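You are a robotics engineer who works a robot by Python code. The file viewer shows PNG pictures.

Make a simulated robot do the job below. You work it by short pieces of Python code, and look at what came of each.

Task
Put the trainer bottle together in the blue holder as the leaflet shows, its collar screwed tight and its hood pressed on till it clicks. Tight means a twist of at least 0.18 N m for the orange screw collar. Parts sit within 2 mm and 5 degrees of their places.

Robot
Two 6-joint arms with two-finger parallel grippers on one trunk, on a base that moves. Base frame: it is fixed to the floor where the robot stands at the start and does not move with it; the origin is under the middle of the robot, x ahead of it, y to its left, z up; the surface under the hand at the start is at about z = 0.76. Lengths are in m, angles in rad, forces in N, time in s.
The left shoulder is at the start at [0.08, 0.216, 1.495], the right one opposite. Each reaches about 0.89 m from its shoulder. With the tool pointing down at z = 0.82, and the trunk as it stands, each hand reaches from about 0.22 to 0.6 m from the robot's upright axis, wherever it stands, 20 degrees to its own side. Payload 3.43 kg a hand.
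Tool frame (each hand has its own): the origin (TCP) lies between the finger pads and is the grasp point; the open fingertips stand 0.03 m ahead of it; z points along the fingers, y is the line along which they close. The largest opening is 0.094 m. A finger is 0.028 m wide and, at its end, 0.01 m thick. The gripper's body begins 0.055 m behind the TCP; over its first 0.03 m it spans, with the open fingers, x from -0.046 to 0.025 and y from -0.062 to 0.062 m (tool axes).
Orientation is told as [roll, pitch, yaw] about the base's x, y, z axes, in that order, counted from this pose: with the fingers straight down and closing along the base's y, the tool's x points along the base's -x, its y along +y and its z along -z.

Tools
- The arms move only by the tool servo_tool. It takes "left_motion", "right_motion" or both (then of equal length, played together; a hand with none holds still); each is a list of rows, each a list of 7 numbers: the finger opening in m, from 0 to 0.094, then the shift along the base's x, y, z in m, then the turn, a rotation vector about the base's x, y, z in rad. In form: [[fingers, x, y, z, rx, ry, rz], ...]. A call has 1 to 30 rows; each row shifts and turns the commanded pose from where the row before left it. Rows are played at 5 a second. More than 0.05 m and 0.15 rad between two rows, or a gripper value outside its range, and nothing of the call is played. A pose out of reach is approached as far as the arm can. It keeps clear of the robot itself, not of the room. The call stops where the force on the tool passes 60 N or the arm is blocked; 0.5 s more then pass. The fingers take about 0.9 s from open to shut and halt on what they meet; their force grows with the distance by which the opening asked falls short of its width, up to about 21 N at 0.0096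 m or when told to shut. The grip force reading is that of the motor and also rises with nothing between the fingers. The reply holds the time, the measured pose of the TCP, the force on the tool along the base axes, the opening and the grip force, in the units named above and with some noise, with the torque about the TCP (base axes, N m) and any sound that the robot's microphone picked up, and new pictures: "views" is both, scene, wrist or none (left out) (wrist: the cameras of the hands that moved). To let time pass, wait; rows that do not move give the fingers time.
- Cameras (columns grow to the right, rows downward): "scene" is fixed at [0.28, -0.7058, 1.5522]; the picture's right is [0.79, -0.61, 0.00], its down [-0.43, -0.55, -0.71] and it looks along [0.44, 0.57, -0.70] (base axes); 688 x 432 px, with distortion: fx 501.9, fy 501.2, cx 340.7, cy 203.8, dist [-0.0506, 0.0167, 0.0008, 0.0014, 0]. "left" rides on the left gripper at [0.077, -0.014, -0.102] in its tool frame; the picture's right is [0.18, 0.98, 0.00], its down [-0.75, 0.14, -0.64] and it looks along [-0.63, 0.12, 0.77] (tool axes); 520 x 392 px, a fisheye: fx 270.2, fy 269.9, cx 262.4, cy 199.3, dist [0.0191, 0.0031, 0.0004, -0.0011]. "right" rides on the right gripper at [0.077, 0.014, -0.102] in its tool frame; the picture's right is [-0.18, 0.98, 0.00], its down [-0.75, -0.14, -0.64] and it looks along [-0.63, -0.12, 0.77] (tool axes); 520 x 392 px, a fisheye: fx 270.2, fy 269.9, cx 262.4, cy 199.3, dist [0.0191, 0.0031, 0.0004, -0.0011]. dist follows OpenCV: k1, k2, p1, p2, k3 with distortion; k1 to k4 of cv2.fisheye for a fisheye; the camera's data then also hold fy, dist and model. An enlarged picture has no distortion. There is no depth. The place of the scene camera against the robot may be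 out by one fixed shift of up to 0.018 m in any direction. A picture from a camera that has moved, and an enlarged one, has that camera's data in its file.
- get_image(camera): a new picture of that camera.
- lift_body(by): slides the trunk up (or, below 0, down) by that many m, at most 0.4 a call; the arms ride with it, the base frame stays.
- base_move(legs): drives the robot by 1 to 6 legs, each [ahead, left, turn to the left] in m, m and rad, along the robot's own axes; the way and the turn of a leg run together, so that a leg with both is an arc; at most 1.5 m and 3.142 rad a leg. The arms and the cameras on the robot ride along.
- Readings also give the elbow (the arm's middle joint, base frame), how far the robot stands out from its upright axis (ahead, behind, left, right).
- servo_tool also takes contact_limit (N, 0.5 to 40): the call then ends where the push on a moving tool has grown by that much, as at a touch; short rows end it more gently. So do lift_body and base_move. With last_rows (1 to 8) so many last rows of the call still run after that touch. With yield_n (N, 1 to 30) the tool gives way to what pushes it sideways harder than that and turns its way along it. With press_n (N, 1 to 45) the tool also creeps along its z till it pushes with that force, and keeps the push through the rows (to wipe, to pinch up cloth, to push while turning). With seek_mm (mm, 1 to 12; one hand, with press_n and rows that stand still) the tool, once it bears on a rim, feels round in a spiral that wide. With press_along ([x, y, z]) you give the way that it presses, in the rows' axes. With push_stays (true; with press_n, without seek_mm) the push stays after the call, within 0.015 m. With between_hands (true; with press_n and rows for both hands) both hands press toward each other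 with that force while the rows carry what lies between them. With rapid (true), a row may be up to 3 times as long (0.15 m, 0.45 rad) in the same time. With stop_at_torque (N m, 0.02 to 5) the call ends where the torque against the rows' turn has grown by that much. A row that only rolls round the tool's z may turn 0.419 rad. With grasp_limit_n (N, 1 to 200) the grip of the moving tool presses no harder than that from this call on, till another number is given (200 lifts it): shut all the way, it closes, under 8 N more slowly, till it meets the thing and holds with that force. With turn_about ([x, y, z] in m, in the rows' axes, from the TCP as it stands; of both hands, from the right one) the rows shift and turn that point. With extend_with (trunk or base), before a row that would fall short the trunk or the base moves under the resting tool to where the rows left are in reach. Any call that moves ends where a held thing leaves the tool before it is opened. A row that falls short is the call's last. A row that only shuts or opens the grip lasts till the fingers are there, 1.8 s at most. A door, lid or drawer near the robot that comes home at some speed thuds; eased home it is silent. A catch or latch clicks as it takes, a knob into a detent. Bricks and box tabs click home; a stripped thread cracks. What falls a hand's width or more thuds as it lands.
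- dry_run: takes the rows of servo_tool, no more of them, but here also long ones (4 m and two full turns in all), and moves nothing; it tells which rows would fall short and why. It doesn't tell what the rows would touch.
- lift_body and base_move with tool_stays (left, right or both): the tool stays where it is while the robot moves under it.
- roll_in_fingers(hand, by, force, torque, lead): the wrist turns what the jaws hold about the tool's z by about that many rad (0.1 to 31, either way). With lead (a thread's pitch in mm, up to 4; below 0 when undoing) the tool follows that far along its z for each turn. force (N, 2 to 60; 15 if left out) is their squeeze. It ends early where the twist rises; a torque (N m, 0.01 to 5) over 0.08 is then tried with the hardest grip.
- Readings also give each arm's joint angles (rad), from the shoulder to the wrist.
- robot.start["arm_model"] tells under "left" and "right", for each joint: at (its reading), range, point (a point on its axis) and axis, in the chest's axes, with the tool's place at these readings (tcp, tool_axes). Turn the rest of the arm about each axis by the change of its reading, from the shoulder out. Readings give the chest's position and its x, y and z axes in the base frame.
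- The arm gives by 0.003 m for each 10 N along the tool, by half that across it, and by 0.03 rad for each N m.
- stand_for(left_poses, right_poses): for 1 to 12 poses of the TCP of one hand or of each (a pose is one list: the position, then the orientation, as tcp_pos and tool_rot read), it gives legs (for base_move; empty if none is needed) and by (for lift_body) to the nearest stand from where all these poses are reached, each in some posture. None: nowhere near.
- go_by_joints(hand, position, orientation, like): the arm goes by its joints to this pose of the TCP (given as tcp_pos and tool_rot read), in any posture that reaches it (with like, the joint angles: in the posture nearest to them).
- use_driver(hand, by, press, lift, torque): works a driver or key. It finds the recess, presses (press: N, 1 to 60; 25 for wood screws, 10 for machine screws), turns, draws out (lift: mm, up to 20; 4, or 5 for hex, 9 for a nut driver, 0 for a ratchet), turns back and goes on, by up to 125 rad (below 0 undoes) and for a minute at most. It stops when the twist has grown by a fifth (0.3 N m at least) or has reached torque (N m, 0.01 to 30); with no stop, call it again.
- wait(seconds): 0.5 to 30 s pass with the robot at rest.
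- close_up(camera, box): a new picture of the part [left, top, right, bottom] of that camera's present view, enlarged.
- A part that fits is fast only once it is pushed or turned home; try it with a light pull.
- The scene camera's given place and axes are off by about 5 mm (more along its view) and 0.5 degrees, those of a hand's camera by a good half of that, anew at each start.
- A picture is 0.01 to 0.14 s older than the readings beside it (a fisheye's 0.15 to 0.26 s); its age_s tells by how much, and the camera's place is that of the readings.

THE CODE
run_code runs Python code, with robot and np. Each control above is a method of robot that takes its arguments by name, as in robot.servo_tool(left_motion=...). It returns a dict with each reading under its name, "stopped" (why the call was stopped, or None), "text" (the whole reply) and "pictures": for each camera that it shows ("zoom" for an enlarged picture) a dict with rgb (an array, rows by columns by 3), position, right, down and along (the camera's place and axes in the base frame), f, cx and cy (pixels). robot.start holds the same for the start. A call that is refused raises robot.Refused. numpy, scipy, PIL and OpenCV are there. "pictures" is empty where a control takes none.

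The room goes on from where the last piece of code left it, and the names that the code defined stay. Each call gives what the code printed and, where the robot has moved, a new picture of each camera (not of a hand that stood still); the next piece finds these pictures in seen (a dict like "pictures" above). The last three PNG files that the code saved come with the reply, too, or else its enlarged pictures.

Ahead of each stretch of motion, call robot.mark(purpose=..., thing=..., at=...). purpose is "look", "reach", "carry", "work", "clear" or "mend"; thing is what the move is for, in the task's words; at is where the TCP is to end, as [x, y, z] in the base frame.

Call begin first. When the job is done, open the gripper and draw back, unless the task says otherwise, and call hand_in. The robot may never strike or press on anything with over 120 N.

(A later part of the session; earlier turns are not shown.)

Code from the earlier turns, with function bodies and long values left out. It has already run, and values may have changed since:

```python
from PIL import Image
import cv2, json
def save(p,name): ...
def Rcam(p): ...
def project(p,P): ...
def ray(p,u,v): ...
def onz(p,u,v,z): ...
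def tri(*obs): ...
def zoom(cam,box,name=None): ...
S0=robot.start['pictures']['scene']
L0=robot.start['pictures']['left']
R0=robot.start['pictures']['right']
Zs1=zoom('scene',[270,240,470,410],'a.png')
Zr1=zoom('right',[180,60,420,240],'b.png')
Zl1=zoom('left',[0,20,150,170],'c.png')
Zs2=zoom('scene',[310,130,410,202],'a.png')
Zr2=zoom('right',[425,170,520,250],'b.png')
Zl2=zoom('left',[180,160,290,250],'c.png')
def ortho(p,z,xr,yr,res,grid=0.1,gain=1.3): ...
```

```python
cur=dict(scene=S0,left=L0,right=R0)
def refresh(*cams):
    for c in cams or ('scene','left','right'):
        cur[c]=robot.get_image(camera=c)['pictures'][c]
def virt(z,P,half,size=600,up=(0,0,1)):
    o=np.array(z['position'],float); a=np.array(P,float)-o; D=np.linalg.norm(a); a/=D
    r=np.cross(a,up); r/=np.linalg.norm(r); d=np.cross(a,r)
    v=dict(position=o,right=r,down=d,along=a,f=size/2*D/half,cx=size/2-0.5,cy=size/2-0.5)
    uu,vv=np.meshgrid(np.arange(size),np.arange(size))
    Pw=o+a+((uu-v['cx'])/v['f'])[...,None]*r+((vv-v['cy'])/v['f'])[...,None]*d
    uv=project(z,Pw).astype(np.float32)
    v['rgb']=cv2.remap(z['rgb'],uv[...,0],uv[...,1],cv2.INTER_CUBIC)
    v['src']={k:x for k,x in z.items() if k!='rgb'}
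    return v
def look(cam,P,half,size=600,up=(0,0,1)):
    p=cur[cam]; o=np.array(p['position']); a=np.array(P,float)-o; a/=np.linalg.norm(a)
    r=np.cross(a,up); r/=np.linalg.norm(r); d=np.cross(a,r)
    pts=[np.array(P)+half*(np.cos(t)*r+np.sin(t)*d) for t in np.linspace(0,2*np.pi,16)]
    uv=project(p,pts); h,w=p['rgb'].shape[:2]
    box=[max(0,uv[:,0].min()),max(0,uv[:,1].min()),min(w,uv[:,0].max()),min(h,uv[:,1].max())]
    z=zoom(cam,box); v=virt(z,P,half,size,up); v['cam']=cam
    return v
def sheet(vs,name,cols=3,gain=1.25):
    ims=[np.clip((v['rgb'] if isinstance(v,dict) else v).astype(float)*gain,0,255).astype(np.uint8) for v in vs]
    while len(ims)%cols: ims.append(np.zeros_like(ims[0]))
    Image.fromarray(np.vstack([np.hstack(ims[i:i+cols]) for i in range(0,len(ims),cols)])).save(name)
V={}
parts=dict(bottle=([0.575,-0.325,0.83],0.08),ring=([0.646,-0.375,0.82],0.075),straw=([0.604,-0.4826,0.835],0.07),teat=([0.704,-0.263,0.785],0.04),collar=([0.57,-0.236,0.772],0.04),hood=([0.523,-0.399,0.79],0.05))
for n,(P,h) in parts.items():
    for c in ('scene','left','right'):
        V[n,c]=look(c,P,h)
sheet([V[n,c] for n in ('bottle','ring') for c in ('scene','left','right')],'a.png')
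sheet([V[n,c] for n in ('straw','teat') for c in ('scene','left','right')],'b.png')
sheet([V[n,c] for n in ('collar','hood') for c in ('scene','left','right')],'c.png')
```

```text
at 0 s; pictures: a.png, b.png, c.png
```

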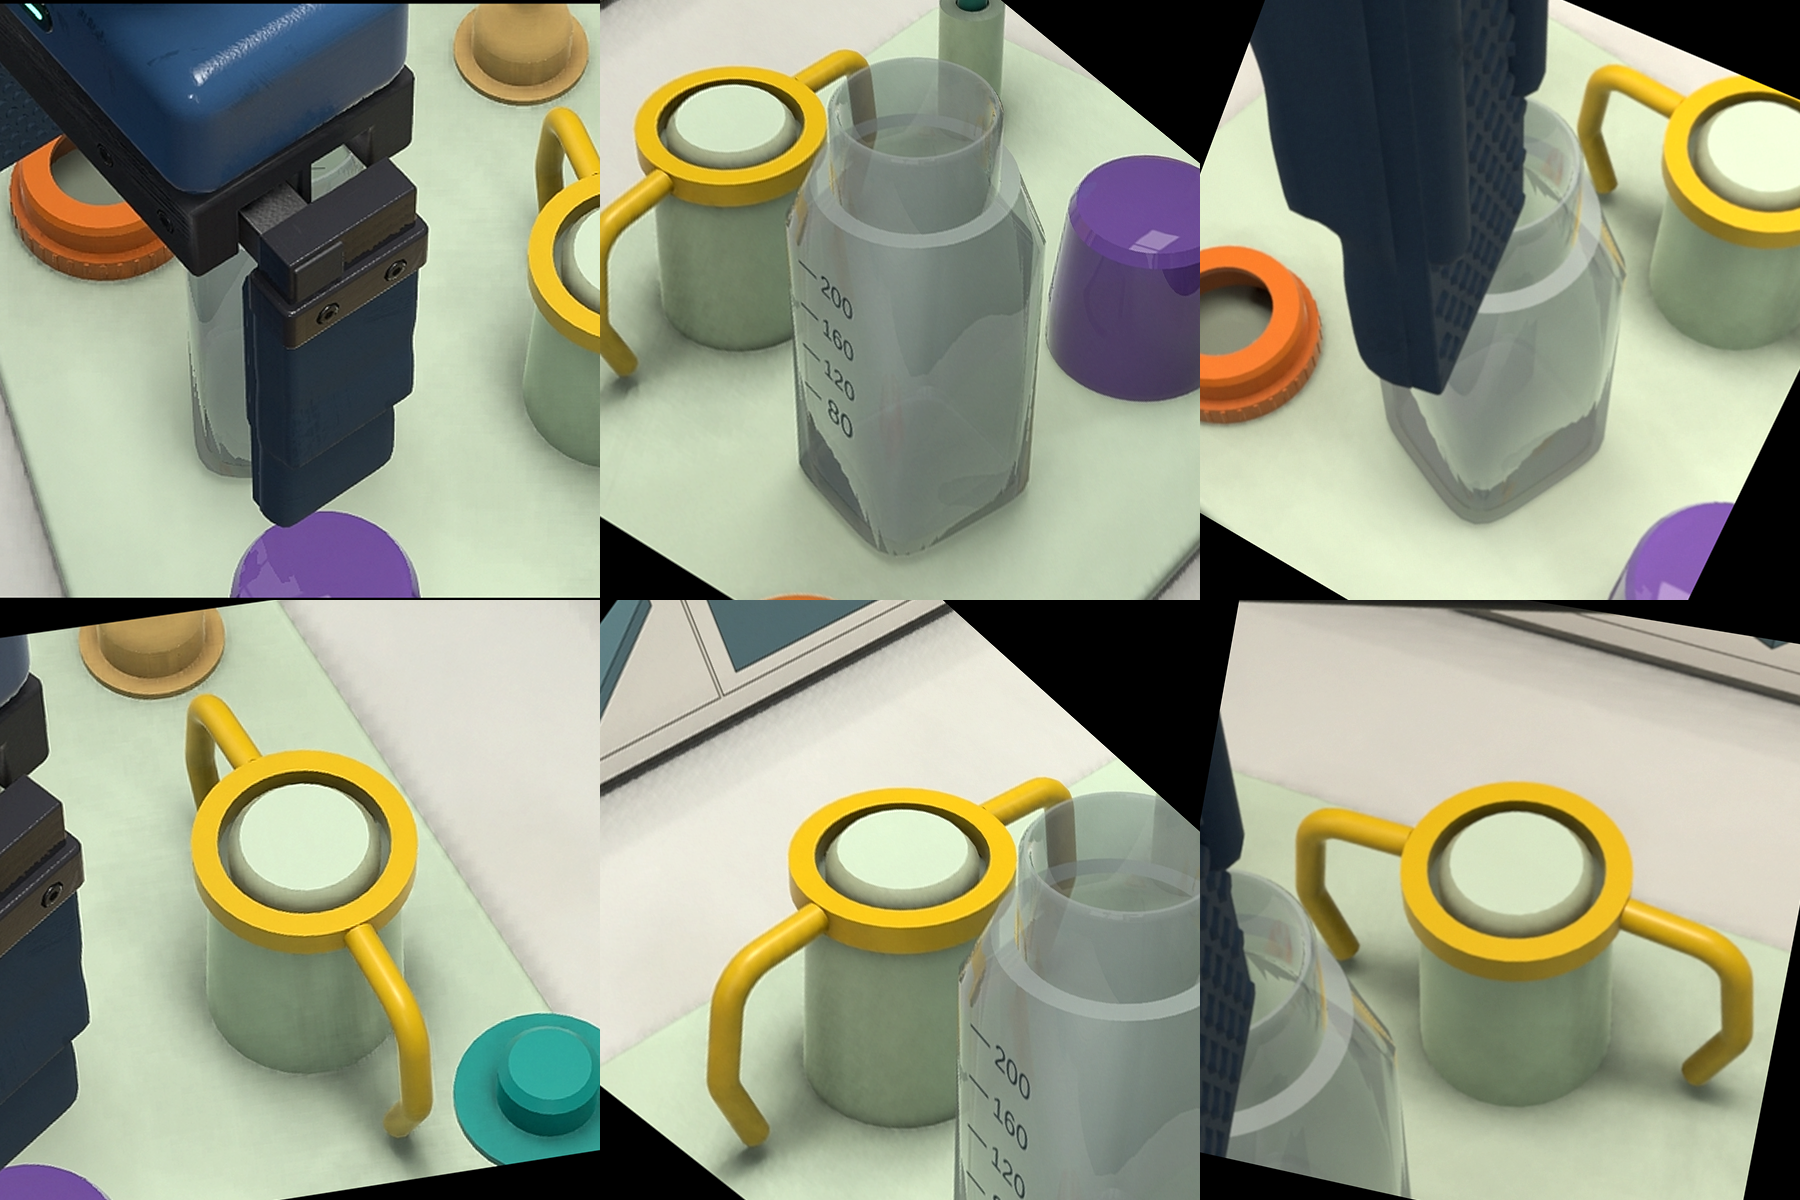

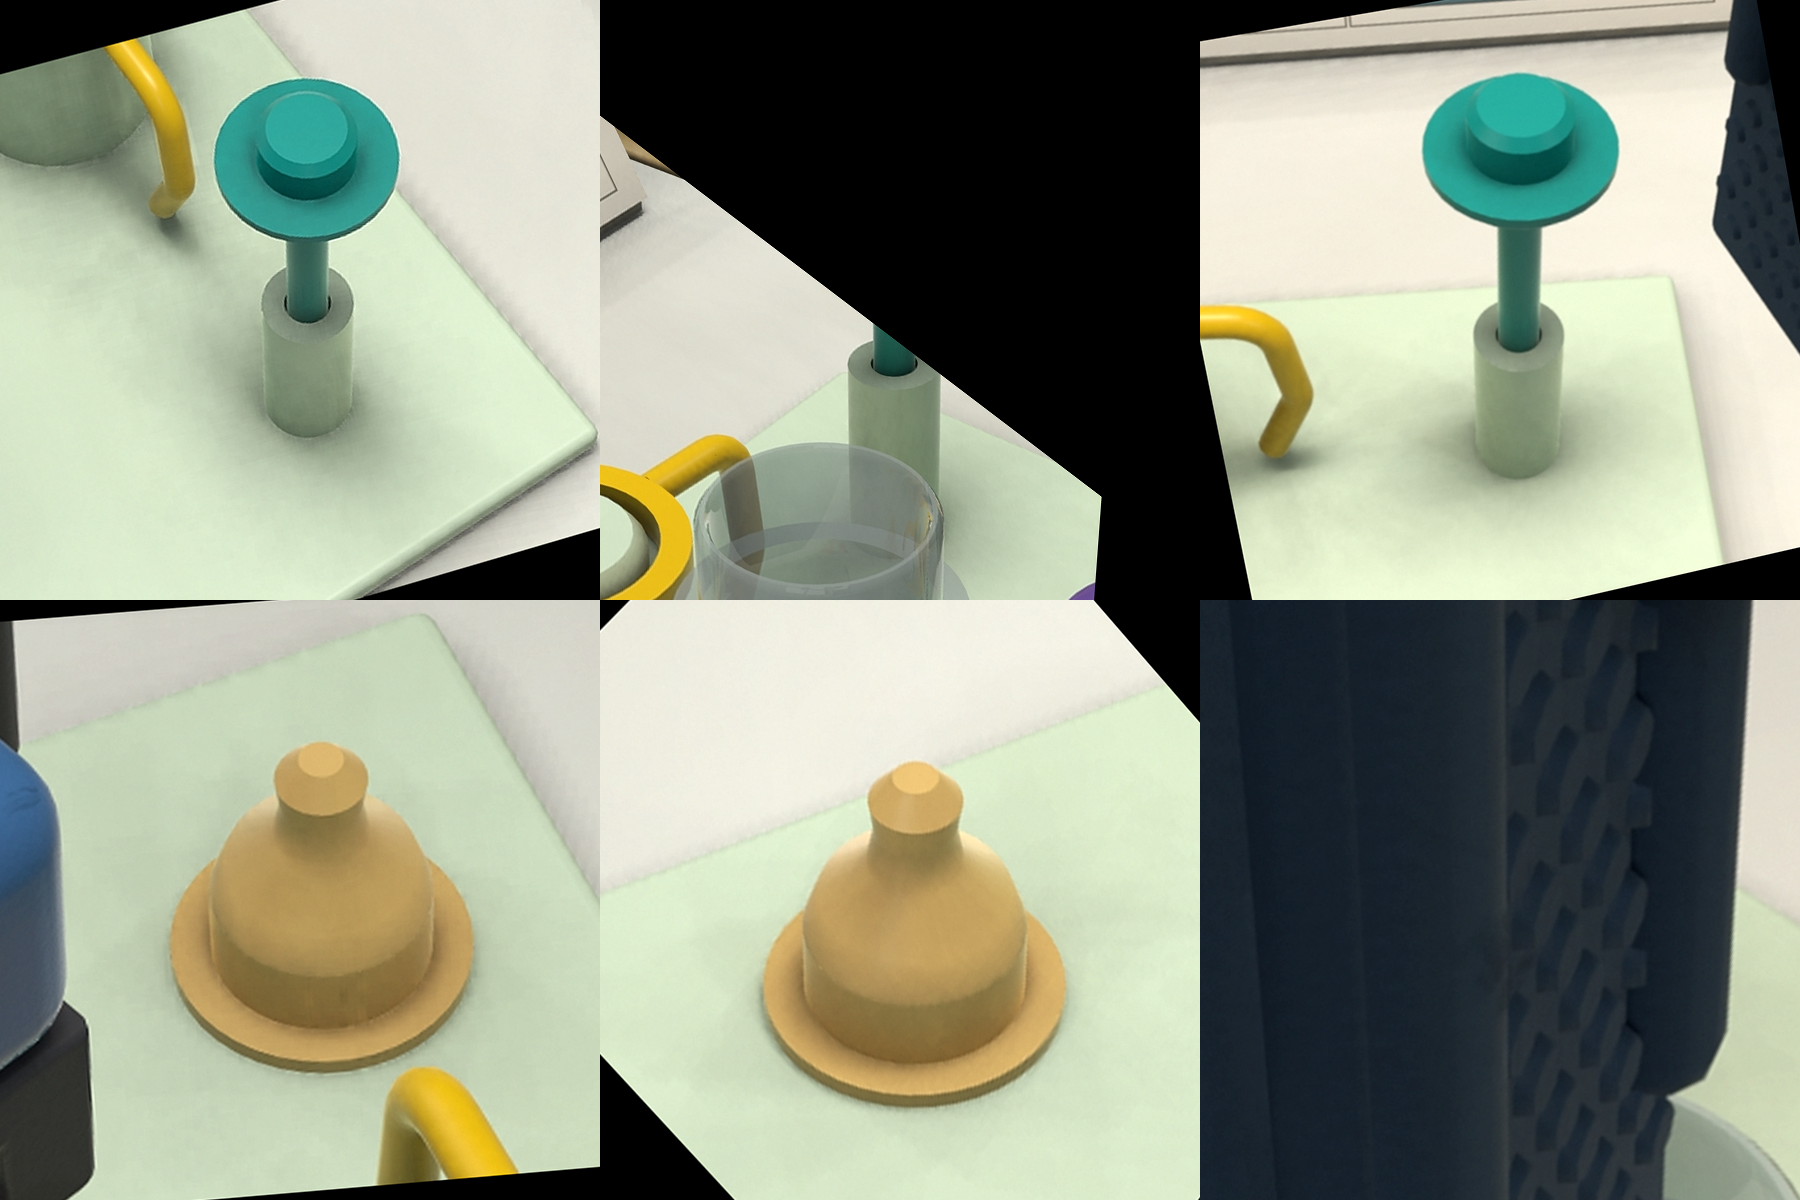

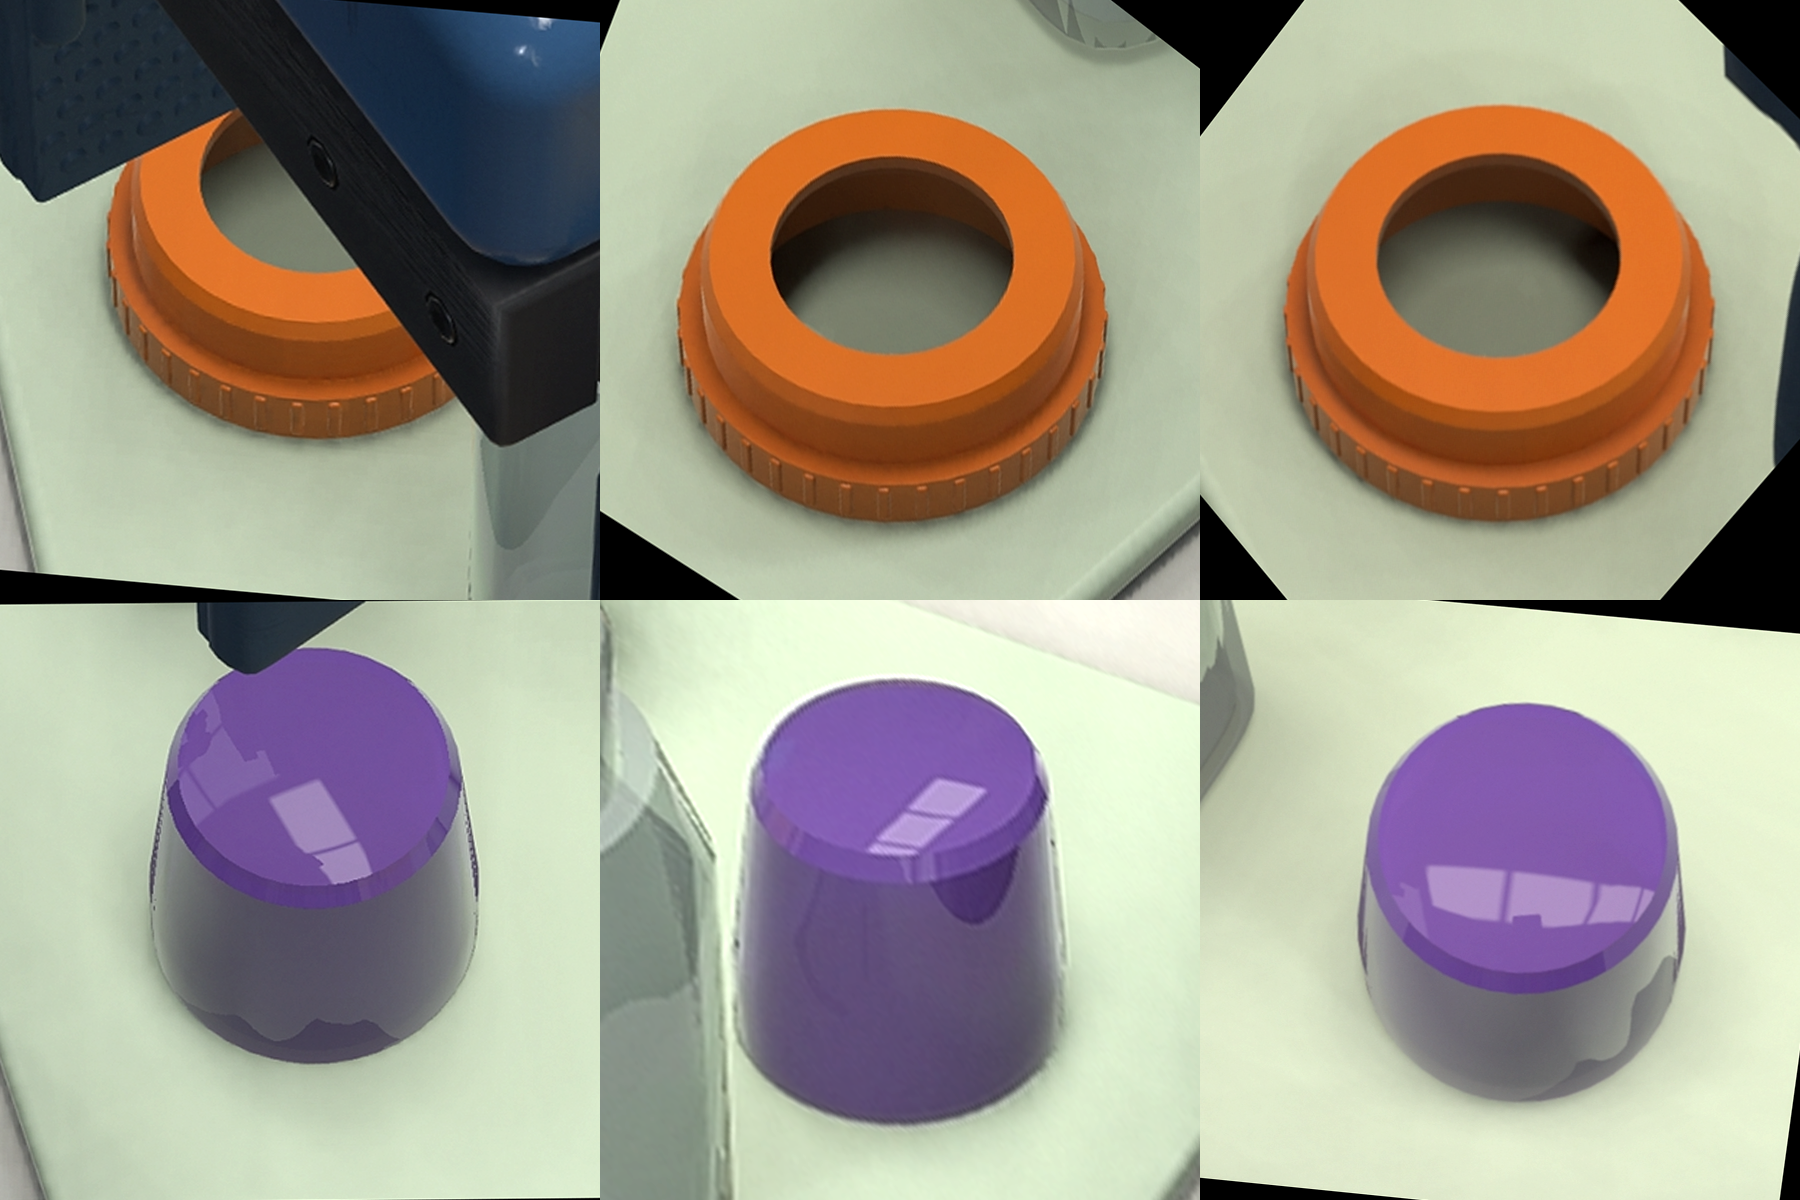

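```python
zm=0.762
sheet([ortho(V['bottle',c],zm,(0.52,0.64),(-0.39,-0.27),0.0002,0.02,1.0) for c in ('left','right','scene')],'a.png',gain=1.2)
for c in ('scene','left','right'): V['holder',c]=look(c,[0.83,0.024,0.78],0.105,900)
sheet([V['holder','left'],V['holder','right']],'b.png',2,1.6)
Za=zoom('scene',[190,60,330,160]); Zb=zoom('left',[270,150,400,280])
im=np.zeros((520,688+520,3),np.uint8); im[:433,:688]=Za['rgb']; im[:,688:]=Zb['rgb']; sheet([im],'c.png',1,1.5)
```

```text
at 0 s; pictures: a.png, b.png, c.png
```

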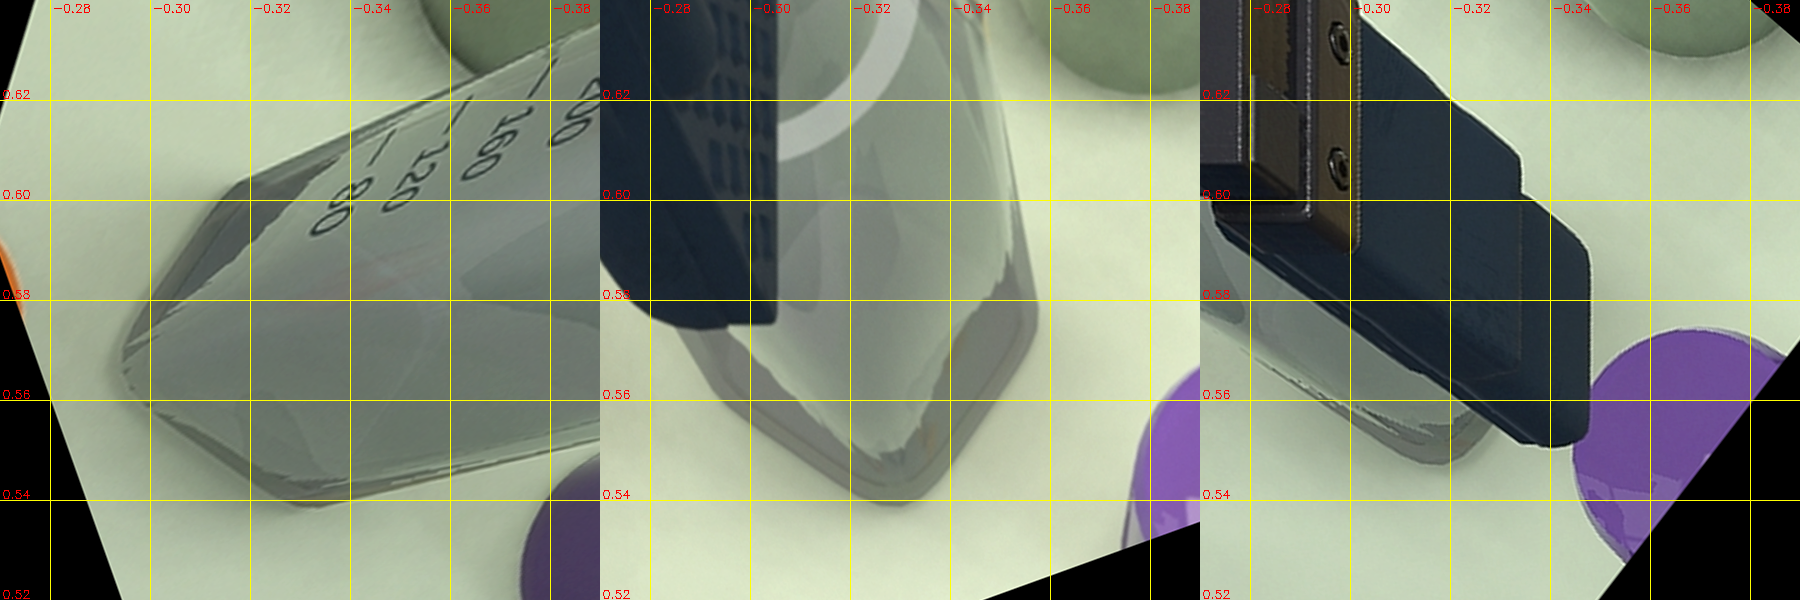

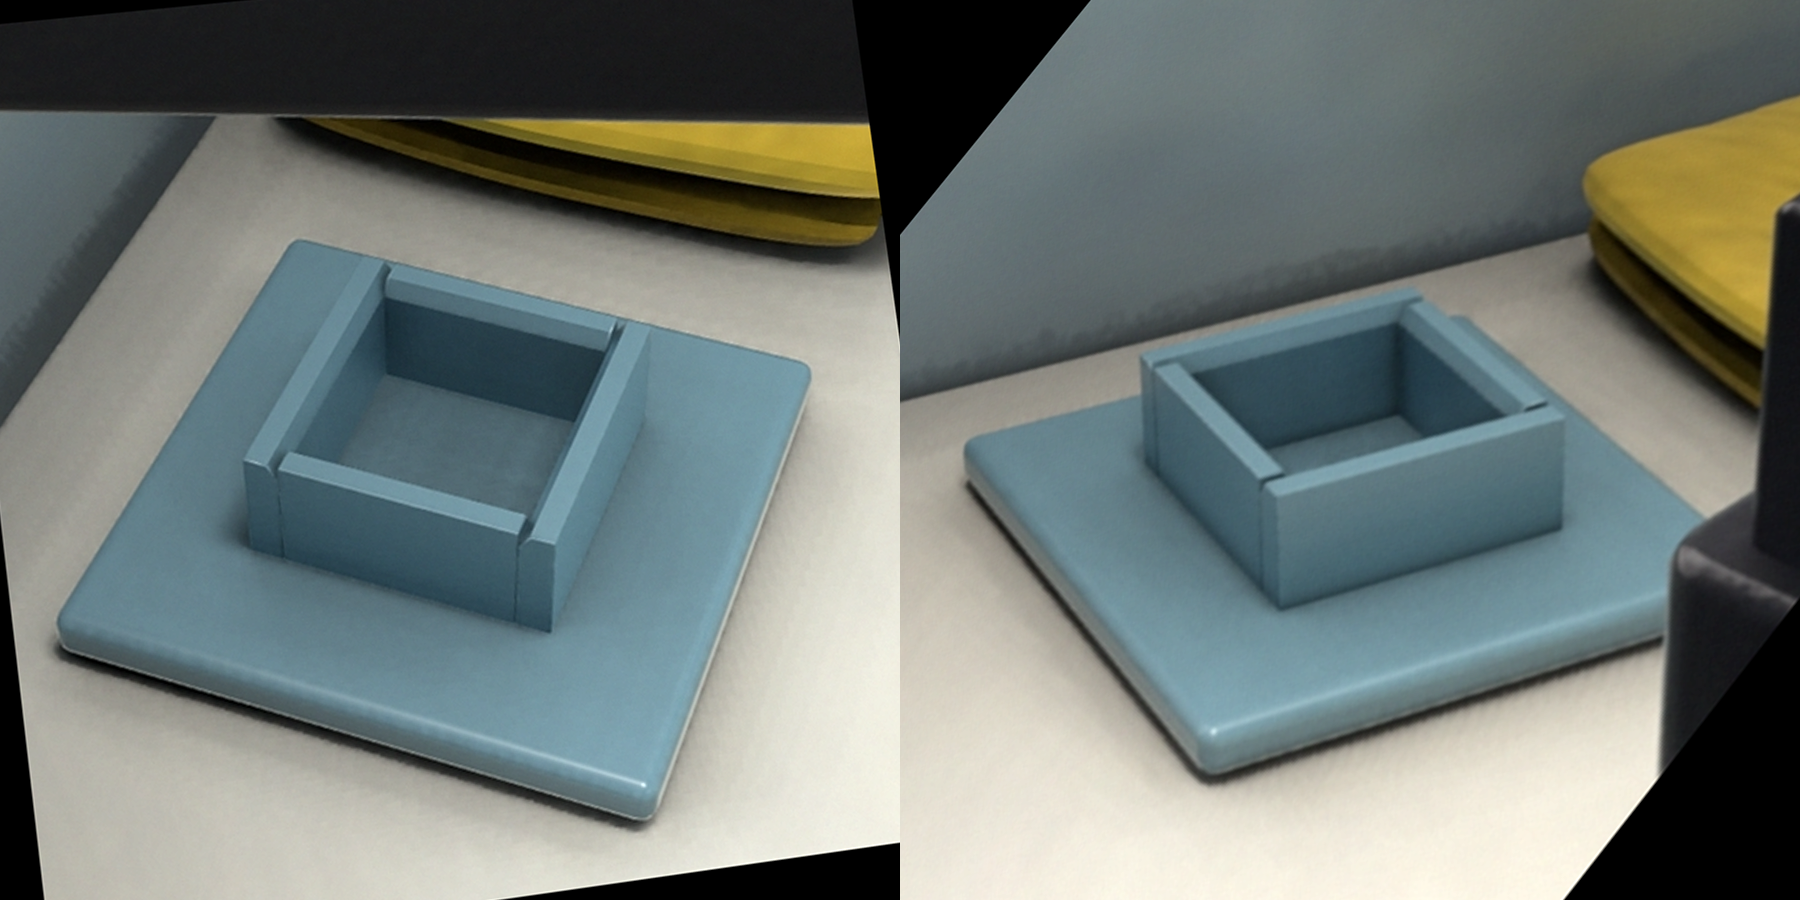

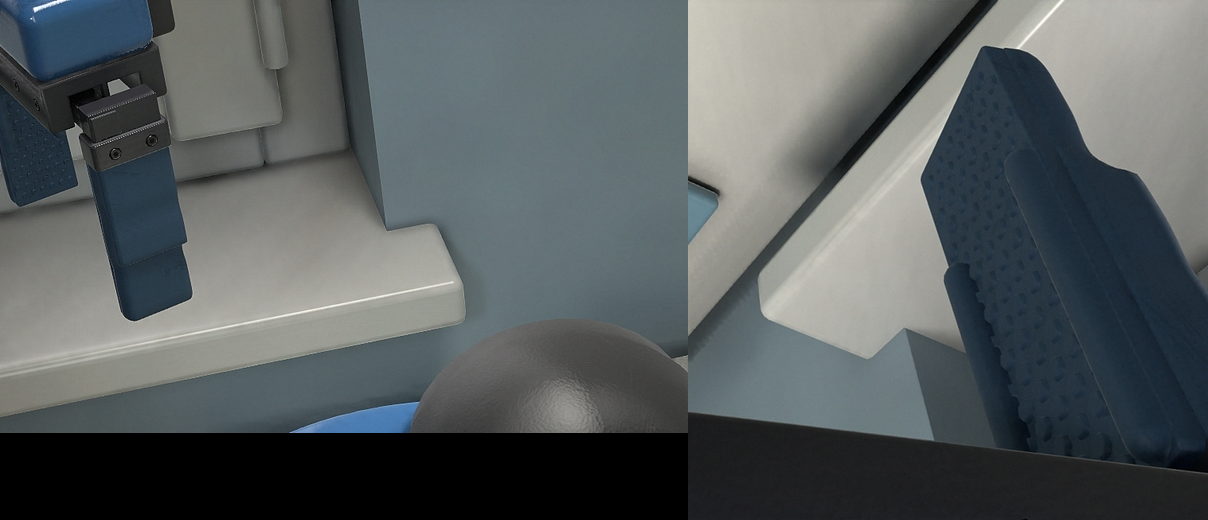

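```python
from scipy.spatial.transform import Rotation as Rot
from scipy.optimize import least_squares
TH=np.radians(-19.0)
U=np.array([np.cos(TH),np.sin(TH),0]); W_=np.array([-np.sin(TH),np.cos(TH),0])
def room(P): P=np.array(P,float); return np.array([P@U,P@W_,P[2]])
def unroom(q): return q[0]*U+q[1]*W_+np.array([0,0,q[2]])
for n,o in dict(sill_corner=((Za,462,283),(Zb,763-688,316)),sill_wall=((Za,436,225),(Zb,868-688,358)),reveal=((Za,386,230),(Zb,906-688,328))).items():
    P,e=tri(*o); print(n,P,room(P),e)
hl,hr=V['holder','left'],V['holder','right']
hp={}
for n,(a,b) in dict(tNL=((244,460),(1140,354)),tNR=((554,545),(1278,495)),tFR=((650,326),(1564,416)),tFL=((367,257),(1409,288)),bNR=((551,631),(1281,609)),bNL=((250,548),(1145,462))).items():
    P,e=tri((hl,*a),(hr,b[0]-900,b[1])); hp[n]=P; print(n,P,room(P),e)
# leaflet corners
bl=onz(S0,419,226,0.76); br=onz(S0,529,402,0.76); print(room(bl),room(br))
for c,b in (((506,110),bl),((678,279),br)):
    o,d=ray(S0,*c); t=((b-o)@W_)/(d@W_); print(room(o+t*d))
print('table edge',room(onz(L0,352,140,0.756)),room(onz(R0,153,23,0.756)))
print(robot.start['stands out'])
AM=robot.start['arm_model']
def fk(arm,q,allp=False):
    m=AM[arm]; R=np.eye(3); t=np.zeros(3); pts=[]
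    for i in range(7):
        p=np.array(m['point'][i]); pts.append(R@p+t)
        a=np.array(m['axis'][i])
        if not a.any(): continue
        Ri=Rot.from_rotvec(a/np.linalg.norm(a)*(q[i]-m['at'][i])).as_matrix()
        t=t+R@(p-Ri@p); R=R@Ri
    P=R@np.array(m['tcp'])+t; T=R@np.array(m['tool_axes']).T
    return (P,T,pts) if allp else (P,T)
T0=np.diag([-1.,1,-1])
def toolR(rpy): return Rot.from_euler('xyz',rpy).as_matrix()@T0
def ik(arm,P,T,base,q0=None):
    # base=(x,y,heading,chest z)
    Rb=Rot.from_euler('z',base[2]).as_matrix(); Pc=Rb.T@(np.array(P)-[base[0],base[1],base[3]]); Tc=Rb.T@T
    m=AM[arm]; idx=[0,1,3,4,5,6]; q0=np.array(m['at'] if q0 is None else q0,float)
    lo=np.array([m['range'][i][0] for i in idx]); hi=np.array([m['range'][i][1] for i in idx])
    def full(x): q=np.zeros(7); q[idx]=x; return q
    def f(x):
        p,t=fk(arm,full(x)); return np.r_[p-Pc,0.3*Rot.from_matrix(t@Tc.T).as_rotvec()]
    s=least_squares(f,np.clip(q0[idx],lo+1e-4,hi-1e-4),bounds=(lo,hi))
    q=full(s.x); pts=fk(arm,q,True)[2]
    return q,np.linalg.norm(s.fun),[Rb@p+[base[0],base[1],base[3]] for p in pts]
poses=[[0.572,-0.325,0.88,0,0,-0.6],[0.83,0.024,0.88,0,0,-0.33],[0.83,0.024,1.08,0,0,-0.33],[0.604,-0.483,0.91,0,0,-0.33],[0.604,-0.483,1.03,0,0,-0.33],[0.523,-0.399,0.81,0,0,-0.33],[0.704,-0.263,0.795,0,0,-0.33],[0.57,-0.236,0.795,0,0,-0.33]]
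print(robot.stand_for(left_poses=poses)['text'])
print(robot.stand_for(right_poses=poses)['text'])
zoom('scene',[0,200,340,432],'a.png');
```

```text
sill_corner [0.7644 0.123  0.8729] [0.6827 0.3651 0.8729] [0.0023581012001773704, 0.00235810120017735]
sill_wall [0.7852 0.1806 0.8711] [0.6836 0.4264 0.8711] [0.0020806487504836666, 0.002080648750483403]
reveal [0.758  0.1892 0.8745] [0.6551 0.4257 0.8745] [0.002034085398905551, 0.0020340853989055906]
tNL [0.807  0.0692 0.7983] [0.7405 0.3281 0.7983] [0.0009667527889914727, 0.0009667527889916325]
tNR [0.7839 0.0008 0.7981] [0.741  0.256  0.7981] [0.0005351116856272506, 0.0005351116856270986]
tFR [ 0.852  -0.0223  0.7988] [0.8129 0.2563 0.7988] [0.0006036732278359487, 0.0006036732278360241]
tFL [0.8736 0.0449 0.7995] [0.8114 0.3268 0.7995] [0.0010334547489115734, 0.0010334547489113679]
bNR [0.7842 0.0006 0.7687] [0.7413 0.2559 0.7687] [0.0006592708281989575, 0.0006592708281988664]
bNL [0.8077 0.0697 0.7682] [0.741  0.3289 0.7682] [0.000909873472200544, 0.0009098734722004209]
[0.8933 0.0712 0.76  ] [ 0.8959 -0.3431  0.76  ]
[1.0405 0.0712 1.0264]
[ 1.0473 -0.3431  1.0225]
table edge [0.5284 0.4056 0.756 ] [ 0.532  -0.3817  0.756 ]
[0.582, 0.332, 0.307, 0.465]
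legs: None
by: None
legs: None
by: None
at 0 s; pictures: scene, a.png
```

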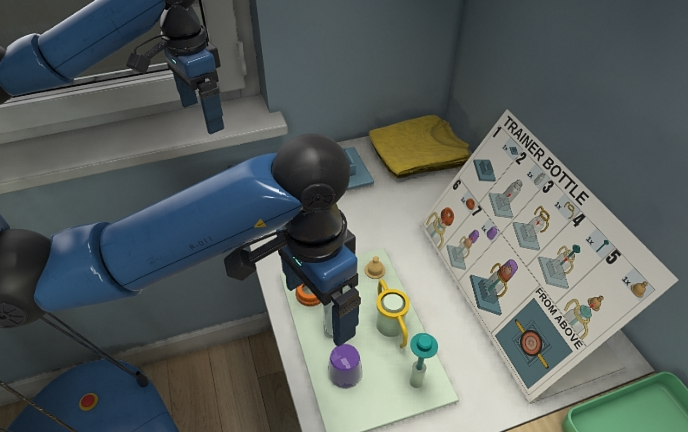

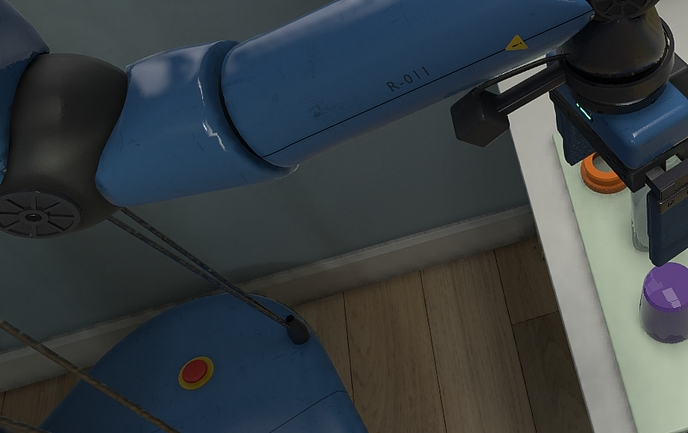

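```python
print('rows: TCP z below the chest; cols r from shoulder')
rs=np.arange(0.15,0.72,0.05); print('     ',' '.join('%5.2f'%r for r in rs))
for dz in np.arange(0.15,0.9,0.05):
    out=[]
    for r_ in rs:
        q,e,_=ik('left',[0.08+r_,0.216,-dz],T0,(0,0,0,0),[0,0.4,0,1.2,0,-1.6,0])
        out.append('%5.2f'%q[3] if e<1e-3 else '   - ')
    print('%.2f '%dz,' '.join(out))
for ps in (poses[:2],poses[1:3],poses[1:5],[poses[i] for i in (0,1,3,5,6,7)]):
    print(robot.stand_for(left_poses=ps)['text'].replace('\n',' '),'|',robot.stand_for(right_poses=ps)['text'].replace('\n',' '))
for z in (0.2,0.25,0.3,0.35): print(z,[onz(S0,*c,z) for c in ((175,425),(150,385),(125,361),(75,370),(20,425))])
```

```text
rows: TCP z below the chest; cols r from shoulder
       0.15  0.20  0.25  0.30  0.35  0.40  0.45  0.50  0.55  0.60  0.65  0.70
0.15     -     -     -     -     -     -     -     -     -     -     -     - 
0.20     -     -     -     -     -     -     -     -     -     -     -     - 
0.25     -     -     -     -     -     -     -     -     -     -   0.83    - 
0.30     -     -     -     -     -     -     -     -     -     -   0.78    - 
0.35     -     -     -     -     -     -     -     -     -   1.11  0.67    - 
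0.40     -     -     -     -     -     -     -     -   1.32  1.01  0.46    - 
0.45   2.50    -     -     -     -     -   1.67  1.46  1.21  0.87    -     - 
0.50   2.36  2.27  2.16  2.04  1.90  1.73  1.55  1.33  1.06  0.64    -     - 
0.55   2.20  2.12  2.02  1.90  1.76  1.60  1.41  1.17  0.86    -     -     - 
0.60   2.03  1.96  1.86  1.74  1.60  1.43  1.23  0.96  0.49    -     -     - 
0.65   1.85  1.77  1.68  1.56  1.41  1.23  0.99  0.63    -     -     -     - 
0.70   1.65  1.57  1.47  1.34  1.18  0.97  0.63    -     -     -     -     - 
0.75   1.42  1.33  1.22  1.07  0.87  0.52    -     -     -     -     -     - 
0.80   1.13  1.03  0.89  0.67    -     -     -     -     -     -     -     - 
0.85   0.72  0.53    -     -     -     -     -     -     -     -     -     - 
legs: [[0.3, -0.15, 0.0], [0.0, 0.0, -0.262]] by: -0.1 | legs: [[0.15, 0.0, 0.0], [0.0, 0.0, 0.524]] by: -0.1
legs: [[0.225, 0.0, 0.0], [0.0, 0.0, -0.262]] by: 0.0 | legs: [[0.225, -0.075, 0.0], [0.0, 0.0, 0.524]] by: 0.0
legs: [[0.15, -0.225, 0.0], [0.0, 0.0, -1.047]] by: 0.0 | legs: [[0.225, -0.075, 0.0], [0.0, 0.0, 0.524]] by: 0.0
legs: [[0.225, -0.225, 0.0], [0.0, 0.0, -0.524]] by: -0.1 | legs: None by: None
0.2 [array([ 0.2549, -0.0116,  0.2   ]), array([0.2467, 0.1368, 0.2   ]), array([0.2171, 0.2527, 0.2   ]), array([0.088, 0.314, 0.2  ]), array([-0.0843,  0.2426,  0.2   ])]
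0.25 [array([ 0.2559, -0.0373,  0.25  ]), array([0.2479, 0.1057, 0.25  ]), array([0.2194, 0.2172, 0.25  ]), array([0.0951, 0.2763, 0.25  ]), array([-0.0709,  0.2075,  0.25  ])]
0.3 [array([ 0.2568, -0.0629,  0.3   ]), array([0.2491, 0.0745, 0.3   ]), array([0.2217, 0.1818, 0.3   ]), array([0.1022, 0.2386, 0.3   ]), array([-0.0574,  0.1725,  0.3   ])]
0.35 [array([ 0.2577, -0.0886,  0.35  ]), array([0.2504, 0.0434, 0.35  ]), array([0.2241, 0.1463, 0.35  ]), array([0.1093, 0.2009, 0.35  ]), array([-0.0439,  0.1374,  0.35  ])]
at 0 s; pictures: scene
```

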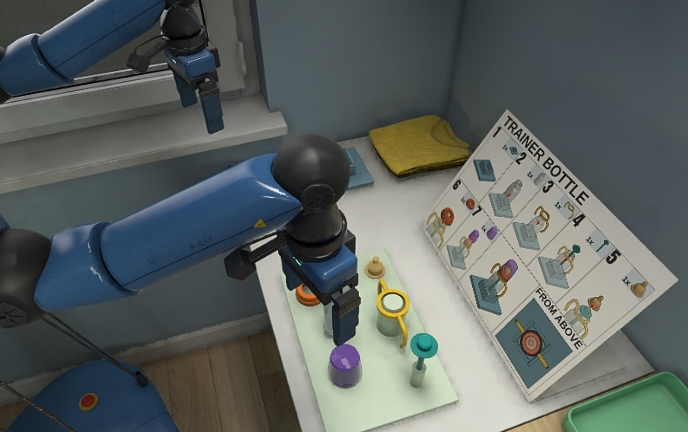

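```python
z1=zoom('right',[0,0,260,200]); z2=zoom('right',[130,0,400,120])
sheet([z1,z2],'a.png',2,1.5)
Fa=zoom('left',[130,110,216,196]); Fb=zoom('left',[315,140,401,226])
sheet([cv2.resize(Fa['rgb'],None,fx=1.5,fy=1.5,interpolation=cv2.INTER_CUBIC),cv2.resize(Fb['rgb'],None,fx=1.5,fy=1.5,interpolation=cv2.INTER_CUBIC)],'b.png',2,2.5)
g1=look('scene',[0.52,0.0314,1.11],0.1,800); g2=look('scene',[0.45,-0.40,1.09],0.11,800)
sheet([g1,g2],'c.png',2,1.8)
for i in range(3):
    r=robot.get_image(camera='left'); print(r['text'],r['pictures']['left']['position'],list(r.keys()))
B=(*unroom([0.23,-0.155,0])[:2],-0.436,1.495)
for p in poses:
    q,e,pts=ik('left',p[:3],toolR(p[3:]),B); print(p,q,round(e,4),room(pts[3]))
```

```text
taken [0.4537 0.0167 1.1714] ['stopped', 'text', 'taken', 'pictures']
taken [0.4537 0.0167 1.1714] ['stopped', 'text', 'taken', 'pictures']
taken [0.4537 0.0167 1.1714] ['stopped', 'text', 'taken', 'pictures']
[0.572, -0.325, 0.88, 0, 0, -0.6] [-0.3964  0.0165  0.      1.518   0.     -1.5348  0.2324] 0.0 [0.3695 0.0307 1.1334]
[0.83, 0.024, 0.88, 0, 0, -0.33] [ 0.6015  0.5004  0.      0.8349 -0.0002 -1.3355 -0.4955] 0.0 [0.5131 0.1498 1.195 ]
[0.83, 0.024, 1.08, 0, 0, -0.33] [ 0.6015  0.4823  0.      1.5016 -0.0002 -1.9842 -0.4955] 0.0 [0.5084 0.1472 1.1913]
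[0.604, -0.483, 0.91, 0, 0, -0.33] [-0.5611  0.4548  0.      1.008   0.0001 -1.4631  0.6671] 0.0 [ 0.4832 -0.0676  1.1859]
[0.604, -0.483, 1.03, 0, 0, -0.33] [-0.5611  0.4426  0.      1.4054  0.0001 -1.8483  0.6671] 0.0 [ 0.4802 -0.0652  1.1835]
[0.523, -0.399, 0.81, 0, 0, -0.33] [-0.6187  0.1704  0.      1.0997  0.0001 -1.2704  0.7247] 0.0 [ 0.4052 -0.0135  1.1443]
[0.704, -0.263, 0.795, 0, 0, -0.33] [-0.0627  0.3248  0.      0.8247 -0.0001 -1.1497  0.1687] 0.0 [0.4804 0.0262 1.1635]
[0.57, -0.236, 0.795, 0, 0, -0.33] [-0.1988 -0.0855  0.      1.3501 -0.     -1.2649  0.3048] 0.0 [0.3375 0.0495 1.1309]
at 0 s; pictures: a.png, b.png, c.png
```

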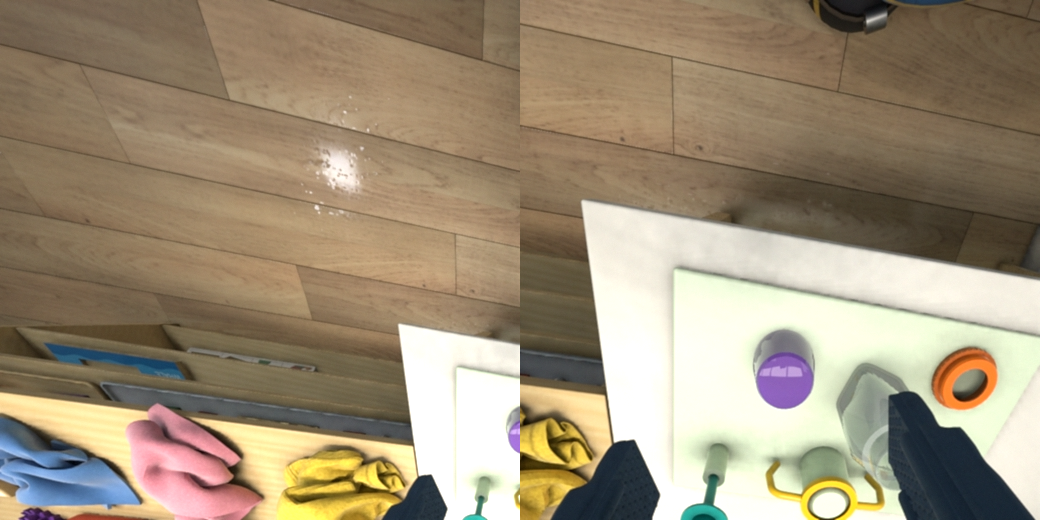

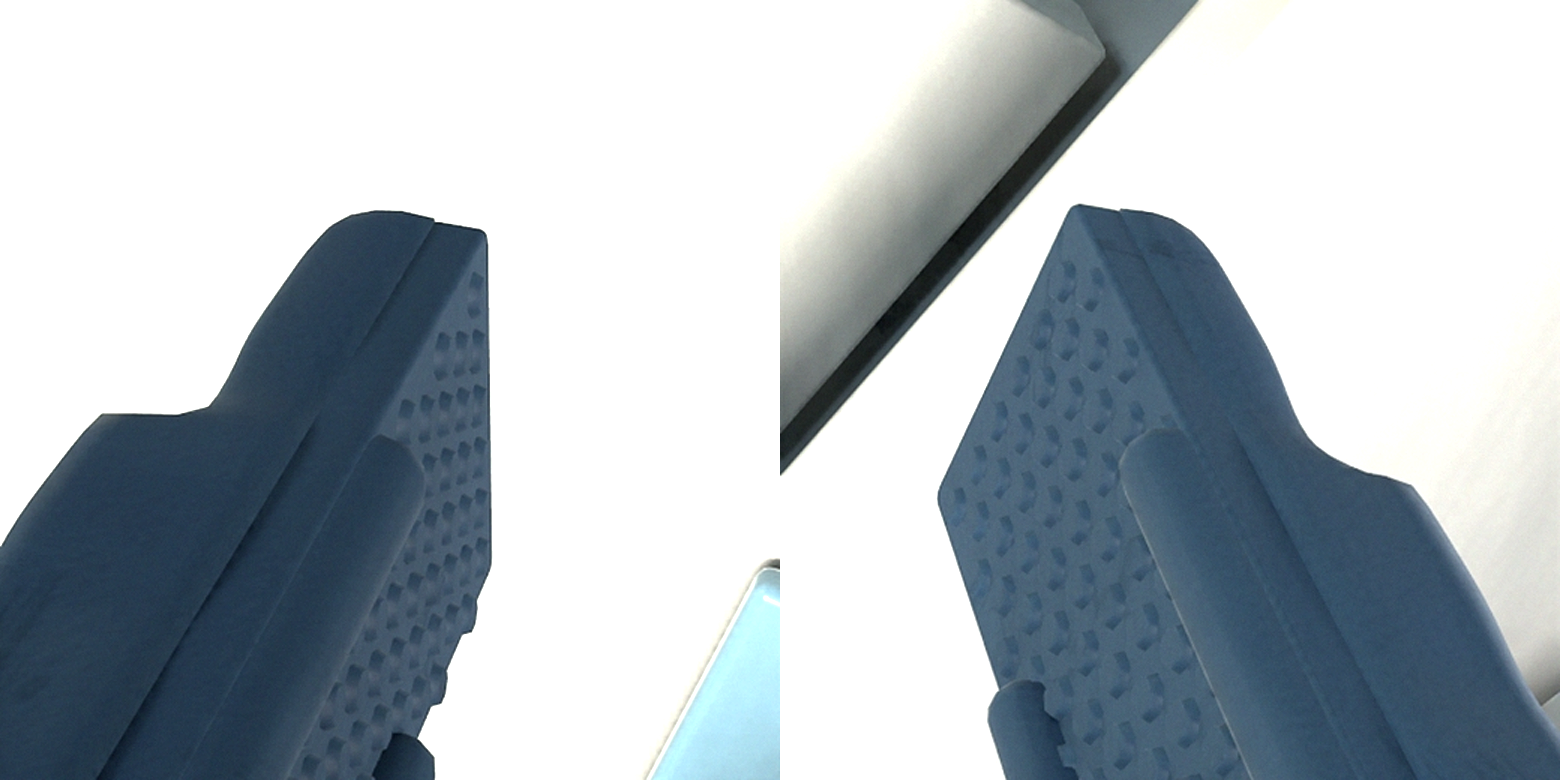

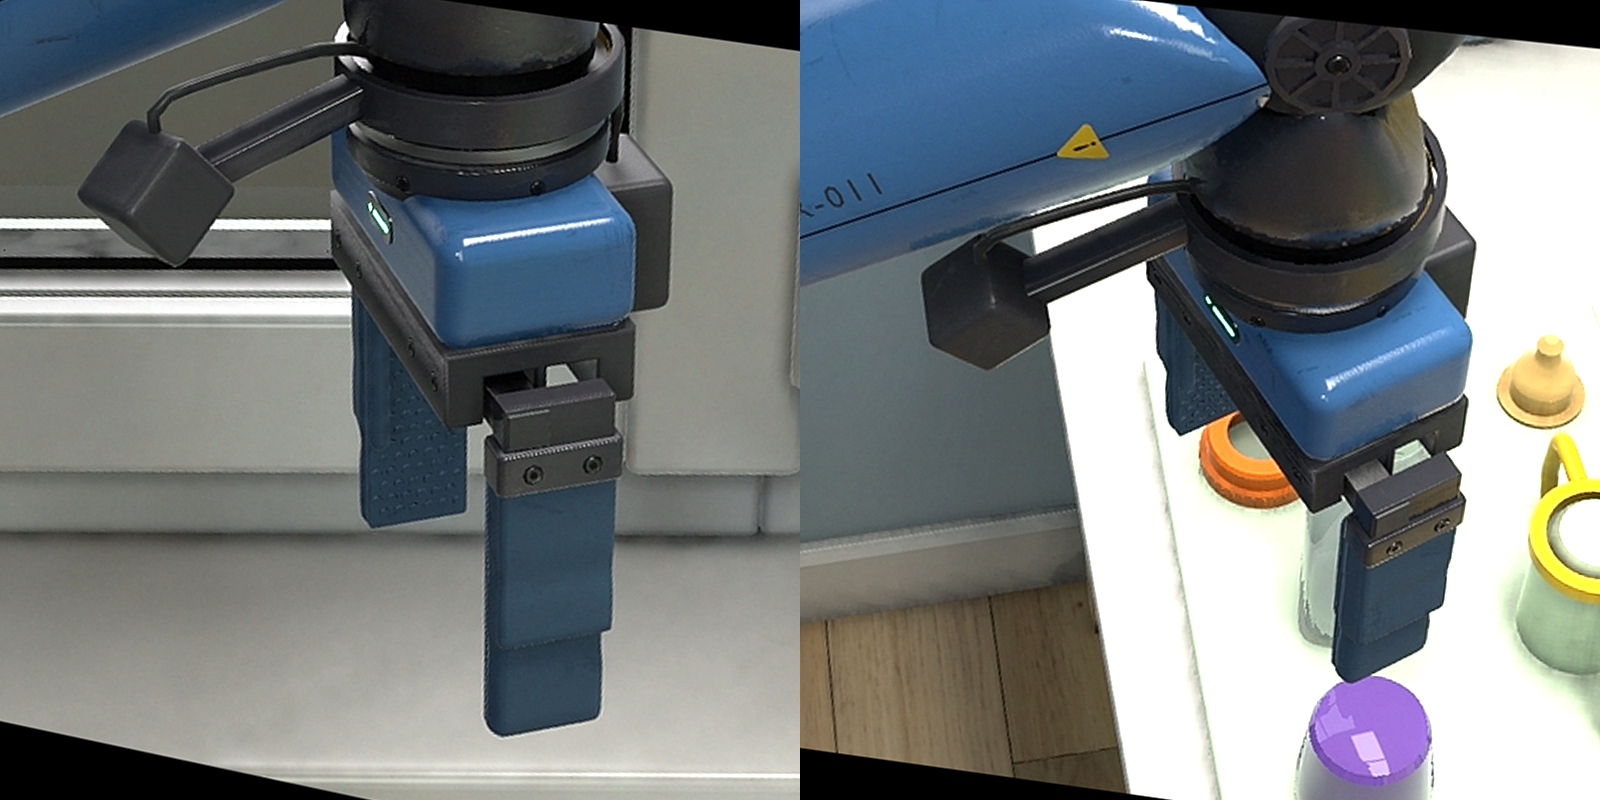

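```python
print('leg foot',room(onz(z2,212,214,0)), room(onz(Zl1,397,292,0)))
print('base wheel',onz(z2,350,30,0.05),onz(Zl1,432,140,0.05),onz(Zl1,480,197,0.05))
st=robot.start
def tool_of(r,arm='left'): return np.array(r[arm+'_tcp_pos']),toolR(r[arm+'_tool_rot'])
P0,Tt=tool_of(st)
print('cam in tool',Tt.T@(L0['position']-P0)); print(Rcam(L0)@Tt)
for sy,F in ((-1,Fa),(1,Fb)):
    for sx in (1,-1):
        print(sy,sx,(project(F,P0+Tt@[0.014*sx,0.047*sy,0.03])+0.5)*1.5-0.5)
print(project(g1,[P0+Tt@[0.014*sx,0.047,0.03] for sx in (1,-1)]))
print(repr(st['left_tcp_pos']),repr(L0['position'].tolist()))
```

```text
leg foot [ 0.5642 -0.327   0.    ] [ 0.5742 -0.3175  0.    ]
base wheel [ 0.2174 -0.1801  0.05  ] [ 0.1475 -0.3314  0.05  ] [ 0.2115 -0.2151  0.05  ]
cam in tool [ 0.0769 -0.0148 -0.101 ]
[[ 0.185   0.9827 -0.0007]
 [-0.7544  0.1416 -0.641 ]
 [-0.6298  0.1191  0.7675]]
-1 1 [481.2811 164.8644]
-1 -1 [487.1022 519.1942]
1 1 [282.829  137.9084]
1 -1 [142.8643 447.9105]
[[334.3141 542.7881]
 [432.5962 525.8769]]
[0.5307, 0.0314, 1.0705] [0.4537, 0.0167, 1.1714]
at 0 s; pictures: none, as the robot has not moved
```

```python
robot.mark(purpose='reach',thing='bottle',at=[0.572,-0.325,0.86])
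tg=unroom([0.23,-0.155,0])[:2]; th=-0.436
c,s=np.cos(-th/2),np.sin(-th/2); leg=np.array([[c,-s],[s,c]])@tg/np.sinc(th/2/np.pi)
r=robot.base_move(legs=[[float(leg[0]),float(leg[1]),th]]); print(tg,r['text']); last=r
```

```text
[ 0.167  -0.2214] t: 2.8
left_tcp_pos: [0.6609, -0.4142, 1.0705]
left_tool_rot: [-0.002, 0.001, -0.438]
left_contact_force: [-0.7, -0.4, 1.1]
left_moment: [-0.03, -0.03, 0.01]
left_opening: 0.094
left_grasp_force: 0.1
left_joint angles: [-0.389, 0.422, 0.0, 1.571, 0.0, -1.993, 0.389]
left_elbow: [0.4546, -0.191, 1.1781]
right_tcp_pos: [0.4246, -0.783, 1.0315]
right_tool_rot: [0.0, 0.001, -0.44]
right_contact_force: [-0.5, -0.8, 0.4]
right_moment: [0.02, 0.01, 0.05]
right_opening: 0.094
right_grasp_force: 0.1
right_joint angles: [0.445, 0.257, 0.0, 1.689, 0.0, -1.946, -0.445]
right_elbow: [0.2273, -0.5431, 1.1499]
trunk travel left (down, up): [-0.826, 0.014]
robot x, y, heading: [0.1639, -0.2186, -0.438]
stands out: [0.581, 0.39, 0.358, 0.464]
chest position: [0.1669, -0.2154, 1.4943]
chest axes: [[0.9048, -0.4258, 0.0006], [0.4258, 0.9048, -0.0012], [-0.0001, 0.0014, 1.0]]
at 3 s; pictures: scene, right, left
```

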